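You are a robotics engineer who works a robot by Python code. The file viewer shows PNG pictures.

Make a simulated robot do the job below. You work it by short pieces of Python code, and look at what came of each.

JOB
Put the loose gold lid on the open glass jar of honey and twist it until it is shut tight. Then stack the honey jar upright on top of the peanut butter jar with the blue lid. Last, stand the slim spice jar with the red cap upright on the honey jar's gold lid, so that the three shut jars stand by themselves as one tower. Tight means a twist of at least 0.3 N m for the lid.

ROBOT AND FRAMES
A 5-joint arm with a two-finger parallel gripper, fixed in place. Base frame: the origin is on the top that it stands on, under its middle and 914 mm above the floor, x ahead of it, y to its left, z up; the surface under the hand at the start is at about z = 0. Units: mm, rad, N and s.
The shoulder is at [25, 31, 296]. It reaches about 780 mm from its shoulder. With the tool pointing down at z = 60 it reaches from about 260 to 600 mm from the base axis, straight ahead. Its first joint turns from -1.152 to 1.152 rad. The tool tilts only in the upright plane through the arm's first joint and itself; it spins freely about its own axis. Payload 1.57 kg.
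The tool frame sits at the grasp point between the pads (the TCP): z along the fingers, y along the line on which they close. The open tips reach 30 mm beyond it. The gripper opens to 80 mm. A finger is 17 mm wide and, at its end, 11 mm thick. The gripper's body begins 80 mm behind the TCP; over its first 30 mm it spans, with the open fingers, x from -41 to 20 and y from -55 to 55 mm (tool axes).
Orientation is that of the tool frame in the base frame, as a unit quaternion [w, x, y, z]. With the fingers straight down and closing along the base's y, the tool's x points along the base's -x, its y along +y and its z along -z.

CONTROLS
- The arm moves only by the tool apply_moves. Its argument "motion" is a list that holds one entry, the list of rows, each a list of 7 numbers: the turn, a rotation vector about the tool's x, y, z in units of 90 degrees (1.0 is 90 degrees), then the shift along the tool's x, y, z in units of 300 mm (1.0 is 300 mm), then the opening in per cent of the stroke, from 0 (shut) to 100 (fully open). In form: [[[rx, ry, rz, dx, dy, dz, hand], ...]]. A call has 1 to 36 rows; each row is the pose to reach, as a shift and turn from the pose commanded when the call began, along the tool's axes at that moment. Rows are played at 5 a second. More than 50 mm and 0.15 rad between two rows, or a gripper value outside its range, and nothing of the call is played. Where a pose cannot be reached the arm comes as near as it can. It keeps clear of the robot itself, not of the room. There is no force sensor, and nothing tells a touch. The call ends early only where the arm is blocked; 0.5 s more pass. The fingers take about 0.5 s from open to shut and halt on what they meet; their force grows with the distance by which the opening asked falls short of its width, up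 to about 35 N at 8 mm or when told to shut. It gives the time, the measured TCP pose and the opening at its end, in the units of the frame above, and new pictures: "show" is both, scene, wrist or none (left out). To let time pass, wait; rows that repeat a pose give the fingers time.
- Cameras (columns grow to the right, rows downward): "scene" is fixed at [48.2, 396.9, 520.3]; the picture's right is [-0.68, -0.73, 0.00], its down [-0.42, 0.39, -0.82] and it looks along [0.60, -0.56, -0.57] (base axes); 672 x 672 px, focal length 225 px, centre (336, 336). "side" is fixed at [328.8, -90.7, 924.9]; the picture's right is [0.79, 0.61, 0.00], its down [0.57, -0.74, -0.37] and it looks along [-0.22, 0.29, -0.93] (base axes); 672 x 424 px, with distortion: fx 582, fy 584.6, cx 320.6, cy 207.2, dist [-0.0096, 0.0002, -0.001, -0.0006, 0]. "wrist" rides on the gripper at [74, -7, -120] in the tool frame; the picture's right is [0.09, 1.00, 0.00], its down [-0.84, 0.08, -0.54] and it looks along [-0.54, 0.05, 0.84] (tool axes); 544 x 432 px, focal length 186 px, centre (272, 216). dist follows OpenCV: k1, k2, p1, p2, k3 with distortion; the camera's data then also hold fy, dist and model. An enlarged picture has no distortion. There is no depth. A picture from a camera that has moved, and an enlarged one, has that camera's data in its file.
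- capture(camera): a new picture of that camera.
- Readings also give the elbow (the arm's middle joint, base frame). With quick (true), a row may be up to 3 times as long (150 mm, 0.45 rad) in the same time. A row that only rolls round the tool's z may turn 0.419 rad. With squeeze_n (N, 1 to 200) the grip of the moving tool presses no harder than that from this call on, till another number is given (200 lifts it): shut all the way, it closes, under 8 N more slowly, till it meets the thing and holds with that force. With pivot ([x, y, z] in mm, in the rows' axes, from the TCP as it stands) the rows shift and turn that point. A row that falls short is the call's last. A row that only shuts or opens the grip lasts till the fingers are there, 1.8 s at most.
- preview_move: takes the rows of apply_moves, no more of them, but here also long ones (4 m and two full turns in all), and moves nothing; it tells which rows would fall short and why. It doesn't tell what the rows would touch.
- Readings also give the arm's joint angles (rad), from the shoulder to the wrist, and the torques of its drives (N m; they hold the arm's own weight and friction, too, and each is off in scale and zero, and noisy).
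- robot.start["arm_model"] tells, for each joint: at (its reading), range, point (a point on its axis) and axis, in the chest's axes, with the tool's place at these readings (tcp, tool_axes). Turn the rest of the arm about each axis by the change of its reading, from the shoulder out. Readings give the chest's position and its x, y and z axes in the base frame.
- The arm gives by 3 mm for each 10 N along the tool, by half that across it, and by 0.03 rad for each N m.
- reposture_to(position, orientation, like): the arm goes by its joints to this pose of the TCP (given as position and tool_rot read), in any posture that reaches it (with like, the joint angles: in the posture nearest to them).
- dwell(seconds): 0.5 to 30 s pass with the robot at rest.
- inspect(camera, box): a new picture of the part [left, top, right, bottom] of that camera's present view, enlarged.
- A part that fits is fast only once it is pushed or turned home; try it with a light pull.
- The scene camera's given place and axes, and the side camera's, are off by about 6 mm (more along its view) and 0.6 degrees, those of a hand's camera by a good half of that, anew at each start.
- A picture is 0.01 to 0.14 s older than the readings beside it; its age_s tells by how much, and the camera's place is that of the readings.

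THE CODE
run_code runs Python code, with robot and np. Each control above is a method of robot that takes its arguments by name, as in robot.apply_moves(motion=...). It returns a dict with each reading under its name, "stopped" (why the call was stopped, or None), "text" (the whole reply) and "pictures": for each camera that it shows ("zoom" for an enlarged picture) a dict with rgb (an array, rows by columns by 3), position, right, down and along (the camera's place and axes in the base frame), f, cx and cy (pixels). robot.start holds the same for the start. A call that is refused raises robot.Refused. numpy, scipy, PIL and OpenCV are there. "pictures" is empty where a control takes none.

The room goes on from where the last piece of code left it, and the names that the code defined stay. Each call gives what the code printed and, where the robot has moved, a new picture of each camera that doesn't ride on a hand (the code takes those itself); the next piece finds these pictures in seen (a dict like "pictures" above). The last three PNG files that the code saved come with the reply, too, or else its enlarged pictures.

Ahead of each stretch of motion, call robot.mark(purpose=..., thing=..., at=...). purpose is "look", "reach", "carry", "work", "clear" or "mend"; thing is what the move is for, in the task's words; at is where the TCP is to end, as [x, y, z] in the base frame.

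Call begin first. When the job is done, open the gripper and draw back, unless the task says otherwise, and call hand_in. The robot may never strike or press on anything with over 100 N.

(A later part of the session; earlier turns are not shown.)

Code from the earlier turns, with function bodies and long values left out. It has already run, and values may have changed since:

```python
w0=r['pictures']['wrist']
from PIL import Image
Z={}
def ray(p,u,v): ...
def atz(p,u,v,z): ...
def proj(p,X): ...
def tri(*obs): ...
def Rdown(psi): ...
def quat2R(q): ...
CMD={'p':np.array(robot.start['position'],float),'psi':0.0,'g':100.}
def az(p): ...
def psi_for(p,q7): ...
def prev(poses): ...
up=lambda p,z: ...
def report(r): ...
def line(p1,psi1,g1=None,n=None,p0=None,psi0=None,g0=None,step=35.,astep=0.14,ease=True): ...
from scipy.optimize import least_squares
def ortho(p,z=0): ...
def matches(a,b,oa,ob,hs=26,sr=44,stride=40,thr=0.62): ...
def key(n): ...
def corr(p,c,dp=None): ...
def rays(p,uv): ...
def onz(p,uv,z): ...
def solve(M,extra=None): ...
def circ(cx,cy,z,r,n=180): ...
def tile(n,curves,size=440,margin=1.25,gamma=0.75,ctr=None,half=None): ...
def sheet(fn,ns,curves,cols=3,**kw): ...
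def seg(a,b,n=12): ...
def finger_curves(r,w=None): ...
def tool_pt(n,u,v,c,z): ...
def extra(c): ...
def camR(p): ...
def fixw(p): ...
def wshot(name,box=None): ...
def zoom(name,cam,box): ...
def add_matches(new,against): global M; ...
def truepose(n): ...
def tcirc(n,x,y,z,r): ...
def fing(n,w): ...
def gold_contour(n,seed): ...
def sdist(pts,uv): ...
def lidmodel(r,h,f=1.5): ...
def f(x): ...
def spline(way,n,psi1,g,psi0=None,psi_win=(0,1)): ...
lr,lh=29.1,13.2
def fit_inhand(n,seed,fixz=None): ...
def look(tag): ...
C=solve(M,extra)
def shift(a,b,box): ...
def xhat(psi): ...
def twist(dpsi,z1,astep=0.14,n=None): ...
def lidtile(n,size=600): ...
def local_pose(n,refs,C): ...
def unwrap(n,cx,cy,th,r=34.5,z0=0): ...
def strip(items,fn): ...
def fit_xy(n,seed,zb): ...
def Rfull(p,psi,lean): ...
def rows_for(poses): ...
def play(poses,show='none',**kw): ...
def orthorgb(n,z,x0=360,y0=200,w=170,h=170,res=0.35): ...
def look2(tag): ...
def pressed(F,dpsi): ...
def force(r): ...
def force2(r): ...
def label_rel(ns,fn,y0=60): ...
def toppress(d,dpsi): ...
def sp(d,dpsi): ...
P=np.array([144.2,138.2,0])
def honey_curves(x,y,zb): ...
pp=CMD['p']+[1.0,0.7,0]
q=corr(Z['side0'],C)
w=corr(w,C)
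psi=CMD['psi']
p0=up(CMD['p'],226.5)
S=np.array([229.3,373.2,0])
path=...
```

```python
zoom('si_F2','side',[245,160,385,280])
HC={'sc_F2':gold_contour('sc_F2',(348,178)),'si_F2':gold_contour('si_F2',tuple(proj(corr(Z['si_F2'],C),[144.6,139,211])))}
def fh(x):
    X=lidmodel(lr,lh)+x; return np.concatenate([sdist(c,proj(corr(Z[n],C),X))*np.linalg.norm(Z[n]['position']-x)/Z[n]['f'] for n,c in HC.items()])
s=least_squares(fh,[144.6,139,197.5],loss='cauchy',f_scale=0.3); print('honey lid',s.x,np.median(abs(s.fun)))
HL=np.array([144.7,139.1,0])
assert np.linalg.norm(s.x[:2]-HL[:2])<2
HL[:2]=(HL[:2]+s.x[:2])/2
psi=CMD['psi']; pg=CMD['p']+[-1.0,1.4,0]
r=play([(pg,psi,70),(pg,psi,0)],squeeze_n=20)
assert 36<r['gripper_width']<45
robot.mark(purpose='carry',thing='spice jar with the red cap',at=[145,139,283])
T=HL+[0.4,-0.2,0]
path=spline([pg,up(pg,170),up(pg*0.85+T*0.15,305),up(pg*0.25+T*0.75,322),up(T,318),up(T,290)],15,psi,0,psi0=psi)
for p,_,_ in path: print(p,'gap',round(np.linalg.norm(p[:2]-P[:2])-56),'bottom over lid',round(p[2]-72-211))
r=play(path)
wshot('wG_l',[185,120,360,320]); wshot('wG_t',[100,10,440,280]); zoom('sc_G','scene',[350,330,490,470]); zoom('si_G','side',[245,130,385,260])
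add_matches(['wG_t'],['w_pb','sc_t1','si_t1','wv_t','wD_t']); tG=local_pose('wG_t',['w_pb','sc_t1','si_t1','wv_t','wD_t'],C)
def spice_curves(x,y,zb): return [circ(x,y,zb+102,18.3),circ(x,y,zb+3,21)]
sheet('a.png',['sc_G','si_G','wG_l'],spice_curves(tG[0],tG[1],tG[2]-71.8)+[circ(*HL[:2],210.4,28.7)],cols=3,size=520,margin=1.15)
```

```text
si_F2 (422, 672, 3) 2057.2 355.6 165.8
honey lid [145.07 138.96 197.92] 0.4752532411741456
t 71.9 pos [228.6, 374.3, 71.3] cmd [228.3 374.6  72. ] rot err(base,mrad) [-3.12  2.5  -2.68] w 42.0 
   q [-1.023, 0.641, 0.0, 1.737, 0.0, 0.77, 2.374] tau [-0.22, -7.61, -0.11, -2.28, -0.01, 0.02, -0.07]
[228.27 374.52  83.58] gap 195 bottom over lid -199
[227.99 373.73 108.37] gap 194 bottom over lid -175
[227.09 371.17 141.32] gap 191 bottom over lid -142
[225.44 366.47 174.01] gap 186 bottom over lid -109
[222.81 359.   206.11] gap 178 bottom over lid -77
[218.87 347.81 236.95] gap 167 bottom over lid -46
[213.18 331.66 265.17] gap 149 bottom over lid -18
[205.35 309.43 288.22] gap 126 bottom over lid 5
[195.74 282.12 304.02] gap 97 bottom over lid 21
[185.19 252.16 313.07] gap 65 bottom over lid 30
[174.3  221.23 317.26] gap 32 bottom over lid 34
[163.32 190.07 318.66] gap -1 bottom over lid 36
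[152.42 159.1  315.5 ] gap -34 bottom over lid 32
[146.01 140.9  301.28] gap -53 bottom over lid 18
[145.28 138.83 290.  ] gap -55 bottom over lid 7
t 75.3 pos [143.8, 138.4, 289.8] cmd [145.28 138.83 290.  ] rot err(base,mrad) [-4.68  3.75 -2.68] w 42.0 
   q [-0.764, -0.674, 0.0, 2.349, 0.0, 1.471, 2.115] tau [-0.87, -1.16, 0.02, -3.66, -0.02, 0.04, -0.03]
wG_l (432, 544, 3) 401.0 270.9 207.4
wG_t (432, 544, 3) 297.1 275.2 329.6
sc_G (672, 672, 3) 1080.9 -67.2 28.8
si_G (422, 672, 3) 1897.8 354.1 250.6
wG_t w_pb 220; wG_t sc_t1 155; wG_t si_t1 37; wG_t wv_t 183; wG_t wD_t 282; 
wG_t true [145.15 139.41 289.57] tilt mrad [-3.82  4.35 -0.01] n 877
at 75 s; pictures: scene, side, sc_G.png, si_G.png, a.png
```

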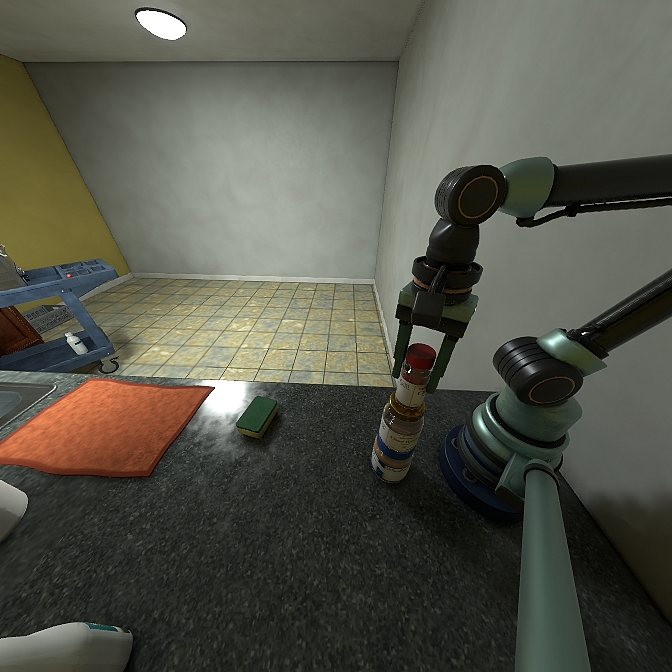

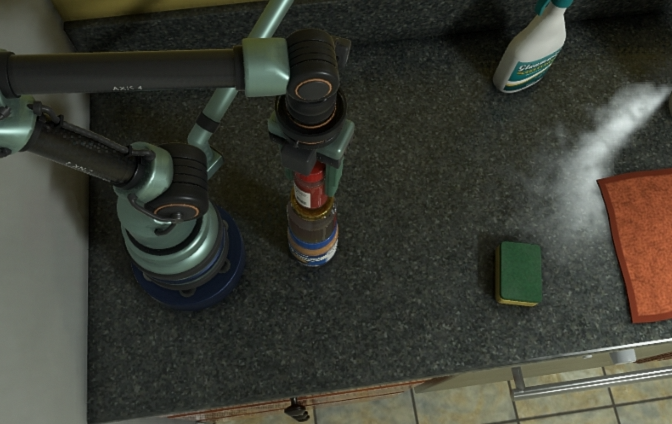

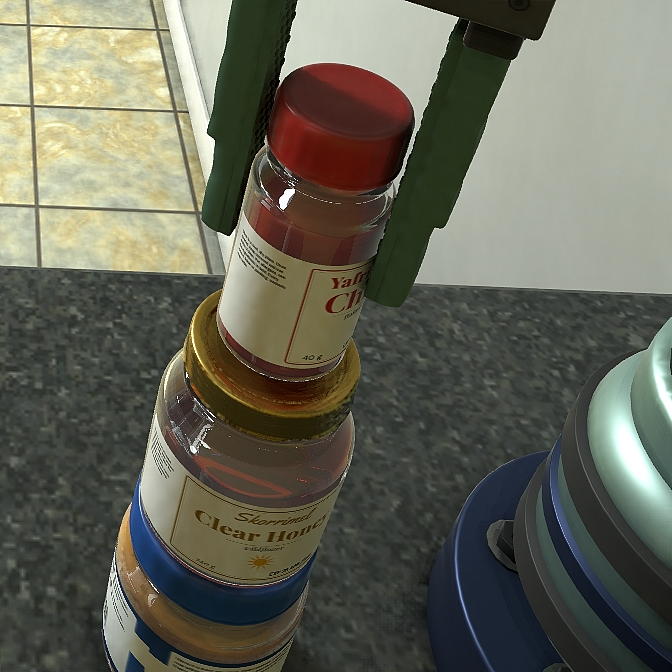

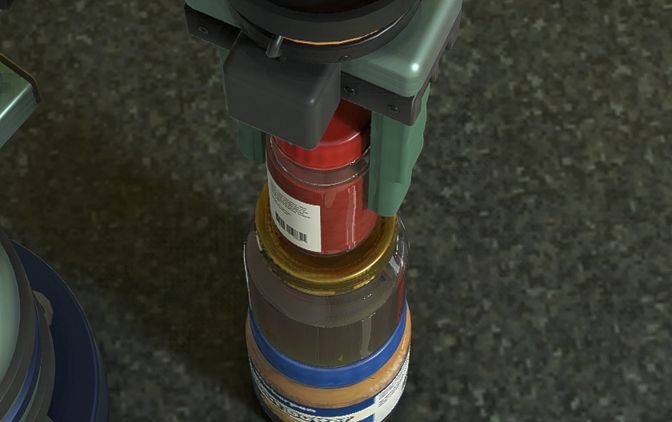

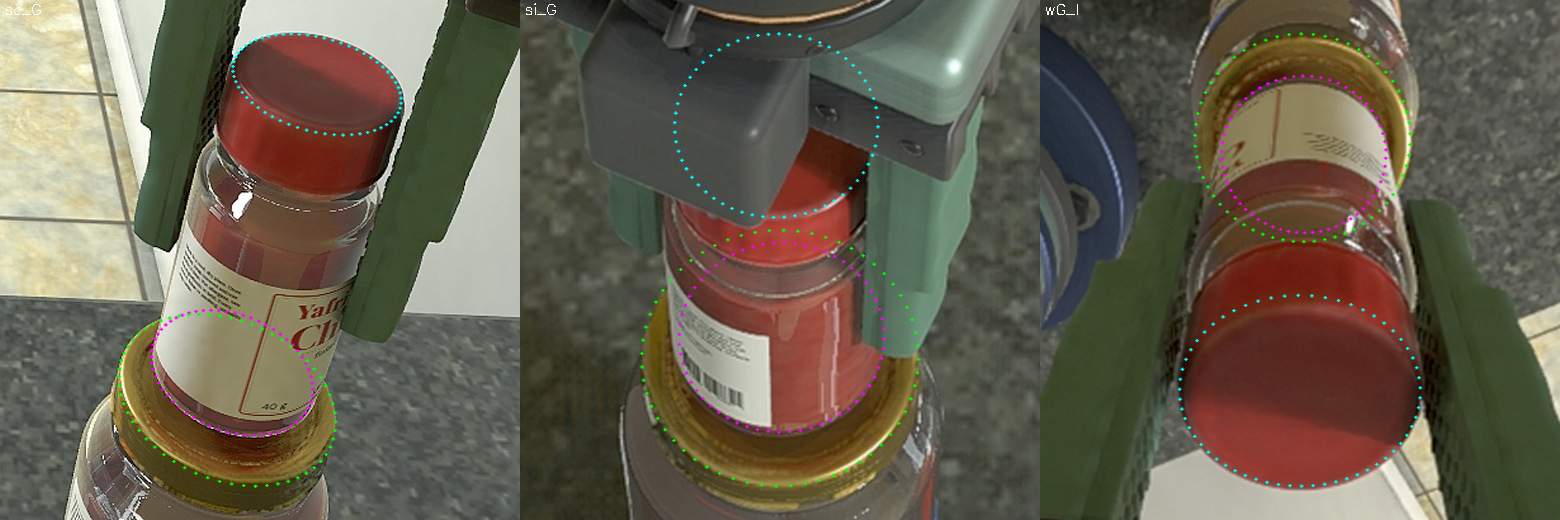

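```python
pp=CMD['p'].copy()
r=play([(up(pp,z),CMD['psi'],0) for z in (286.5,284,282.3)])
wshot('wH_t',[100,10,440,280]); zoom('sc_H','scene',[375,365,445,435])
add_matches(['wH_t'],['w_pb','sc_t1','wG_t','wD_t']); tH=local_pose('wH_t',['w_pb','sc_t1','wG_t','wD_t'],C)
```

```text
t 76.2 pos [145.6, 139.6, 284.6] cmd [145.28 138.83 282.3 ] rot err(base,mrad) [-3.43  5.31  0.13] w 42.0 
   q [-0.763, -0.667, 0.0, 2.363, 0.0, 1.45, 2.114] tau [-1.11, 0.72, -0.06, -2.28, 0.02, -0.02, -0.04]
wH_t (432, 544, 3) 297.1 275.2 329.6
sc_H (672, 672, 3) 2161.9 -374.4 -278.4
wH_t w_pb 219; wH_t sc_t1 156; wH_t wG_t 351; wH_t wD_t 279; 
wH_t true [146.02 139.86 284.25] tilt mrad [-4.23  2.78 -0.68] n 1005
at 76 s; pictures: scene, side, wH_t.png, sc_H.png
```

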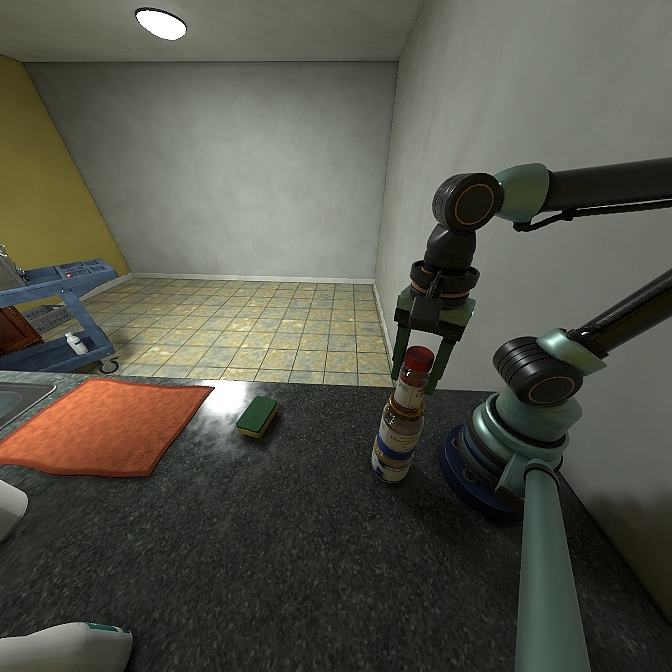

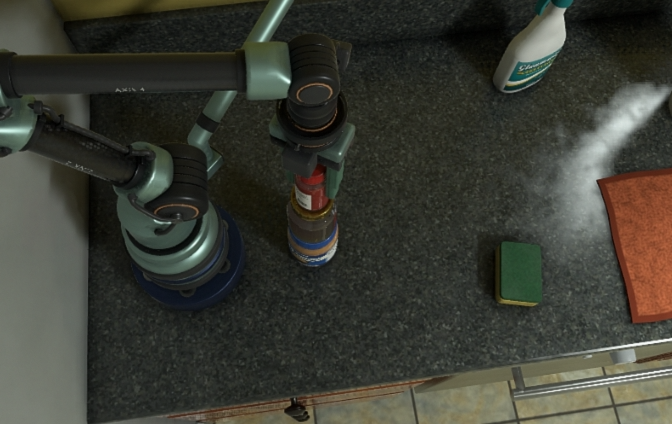

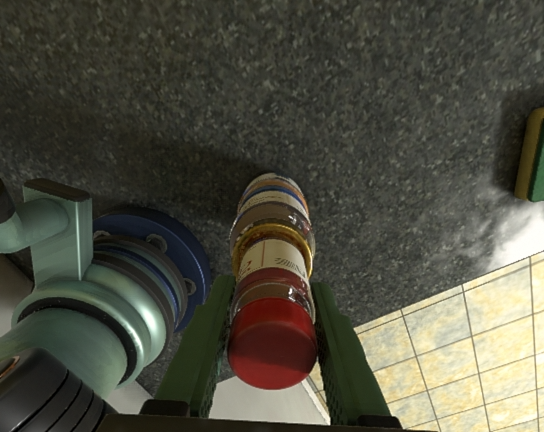

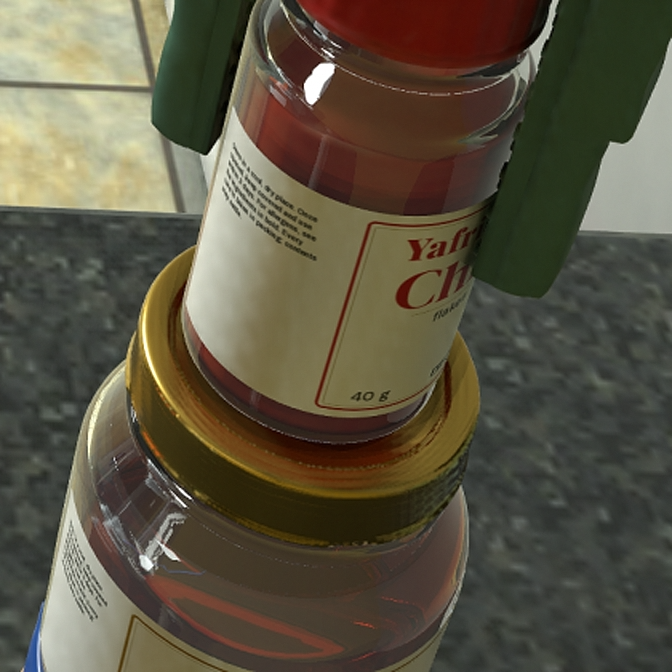

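```python
robot.mark(purpose='clear',thing='spice jar with the red cap',at=[205,200,420])
psi=CMD['psi']; p0=up(CMD['p']+[0.4,0.4,0],283.7)
r=play([(p0,psi,0),(p0,psi,100)],squeeze_n=200)
assert r['gripper_width']>75
E=np.array([205,200,420.])
path=spline([p0,up(p0,350),up(p0,400),up(p0*0.7+E*0.3,418),E],8,psi,100,psi0=psi)
for p,_,_ in path: print(p)
r=play(path)
zoom('sc_I','scene',[345,335,500,490]); zoom('si_I','side',[245,140,385,280])
r=robot.dwell(seconds=2)
zoom('sc_J','scene',[345,335,500,490]); zoom('si_J','side',[245,140,385,280])
print(shift('sc_I','sc_J',(270,40,420,200)))
sheet('a.png',['sc_J','si_J'],spice_curves(145.7,139.6,212)+[circ(*HL[:2],210.4,28.7),circ(144.2,138.2,92.5,35.5),circ(144.2,138.2,5,38)],cols=2,size=660,margin=1.1)
```

```text
t 77.0 pos [145.8, 140.1, 283.6] cmd [145.68 139.23 283.7 ] rot err(base,mrad) [-6.24  5.    0.13] w 79.7 
   q [-0.763, -0.663, 0.0, 2.361, 0.0, 1.449, 2.114] tau [-0.35, -1.14, 0.0, -3.16, 0.0, 0.03, -0.06]
[145.68 139.23 294.85]
[145.72 139.26 318.73]
[146.08 139.63 350.57]
[148.19 141.8  382.24]
[159.38 153.26 408.6 ]
[180.61 175.01 417.39]
[197.22 192.03 419.51]
[205. 200. 420.]
t 79.1 pos [204.4, 199.0, 418.8] cmd [205. 200. 420.] rot err(base,mrad) [-6.24  5.    0.13] w 79.7 
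   q [-0.771, -0.26, 0.0, 1.632, 0.0, 1.777, 2.121] tau [-0.09, -3.43, 0.16, -2.74, 0.0, -0.06, -0.08]
sc_I (672, 672, 3) 976.3 -39.0 4.3
si_I (422, 672, 3) 1762.4 352.8 202.6
sc_J (672, 672, 3) 976.3 -39.0 4.3
si_J (422, 672, 3) 1762.4 352.8 202.6
(np.float64(0.014838309958577156), np.float64(-0.00041220549610443413), np.float32(0.9994727))
at 81 s; pictures: scene, side, sc_J.png, si_J.png, a.png
```

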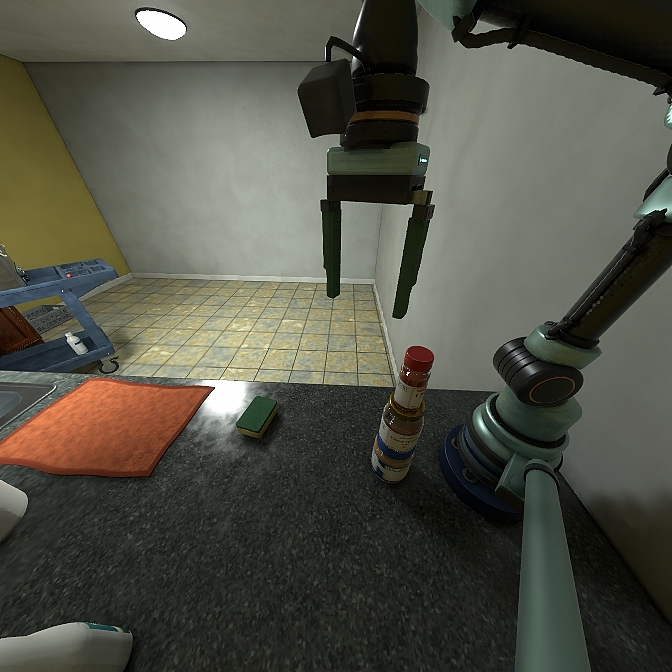

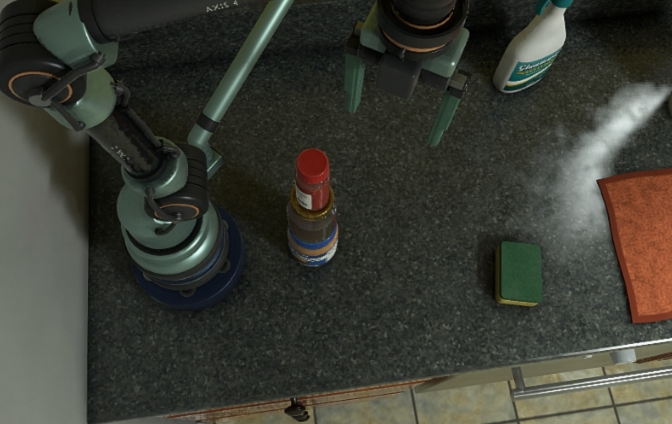

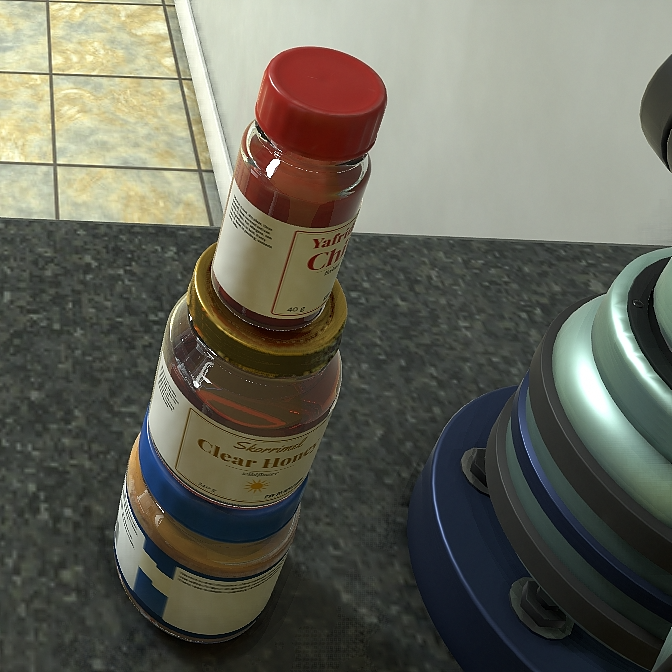

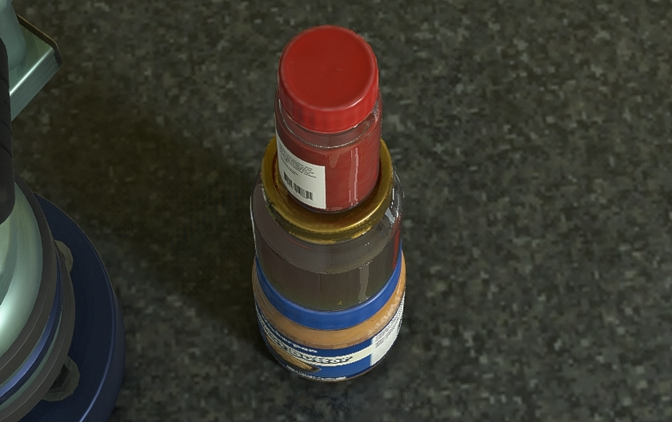

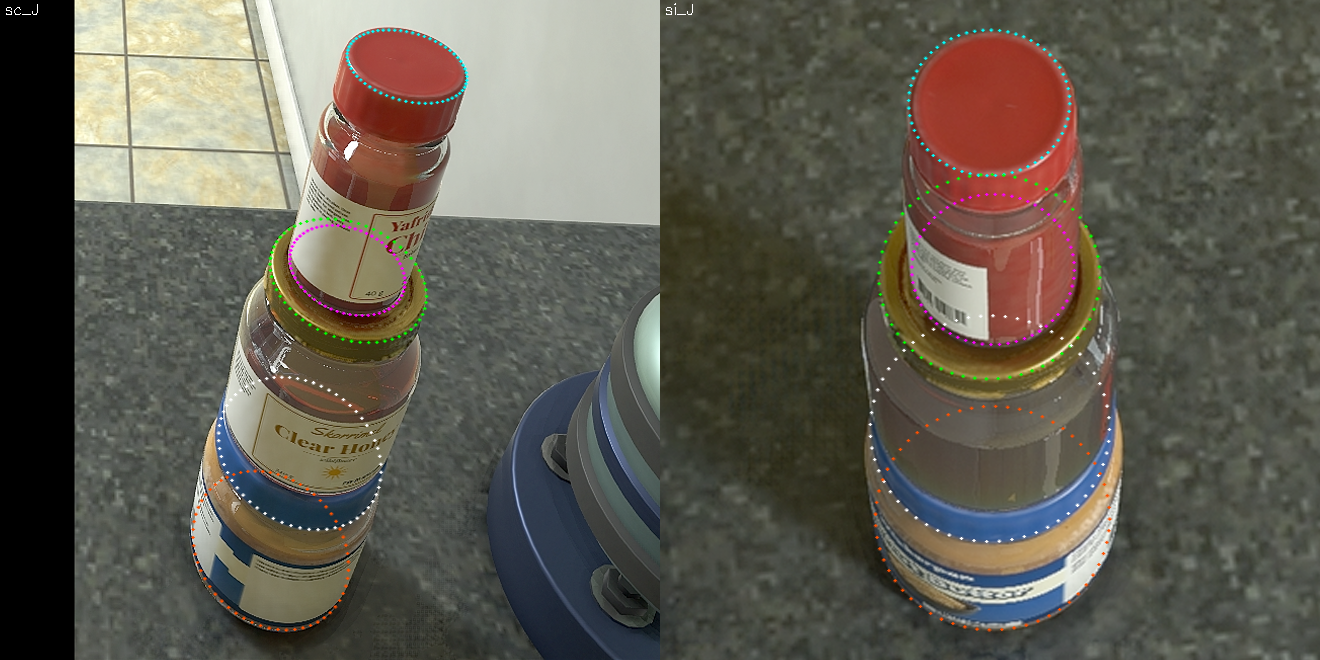

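Request:
hand_in()

```text
Handed in.
```

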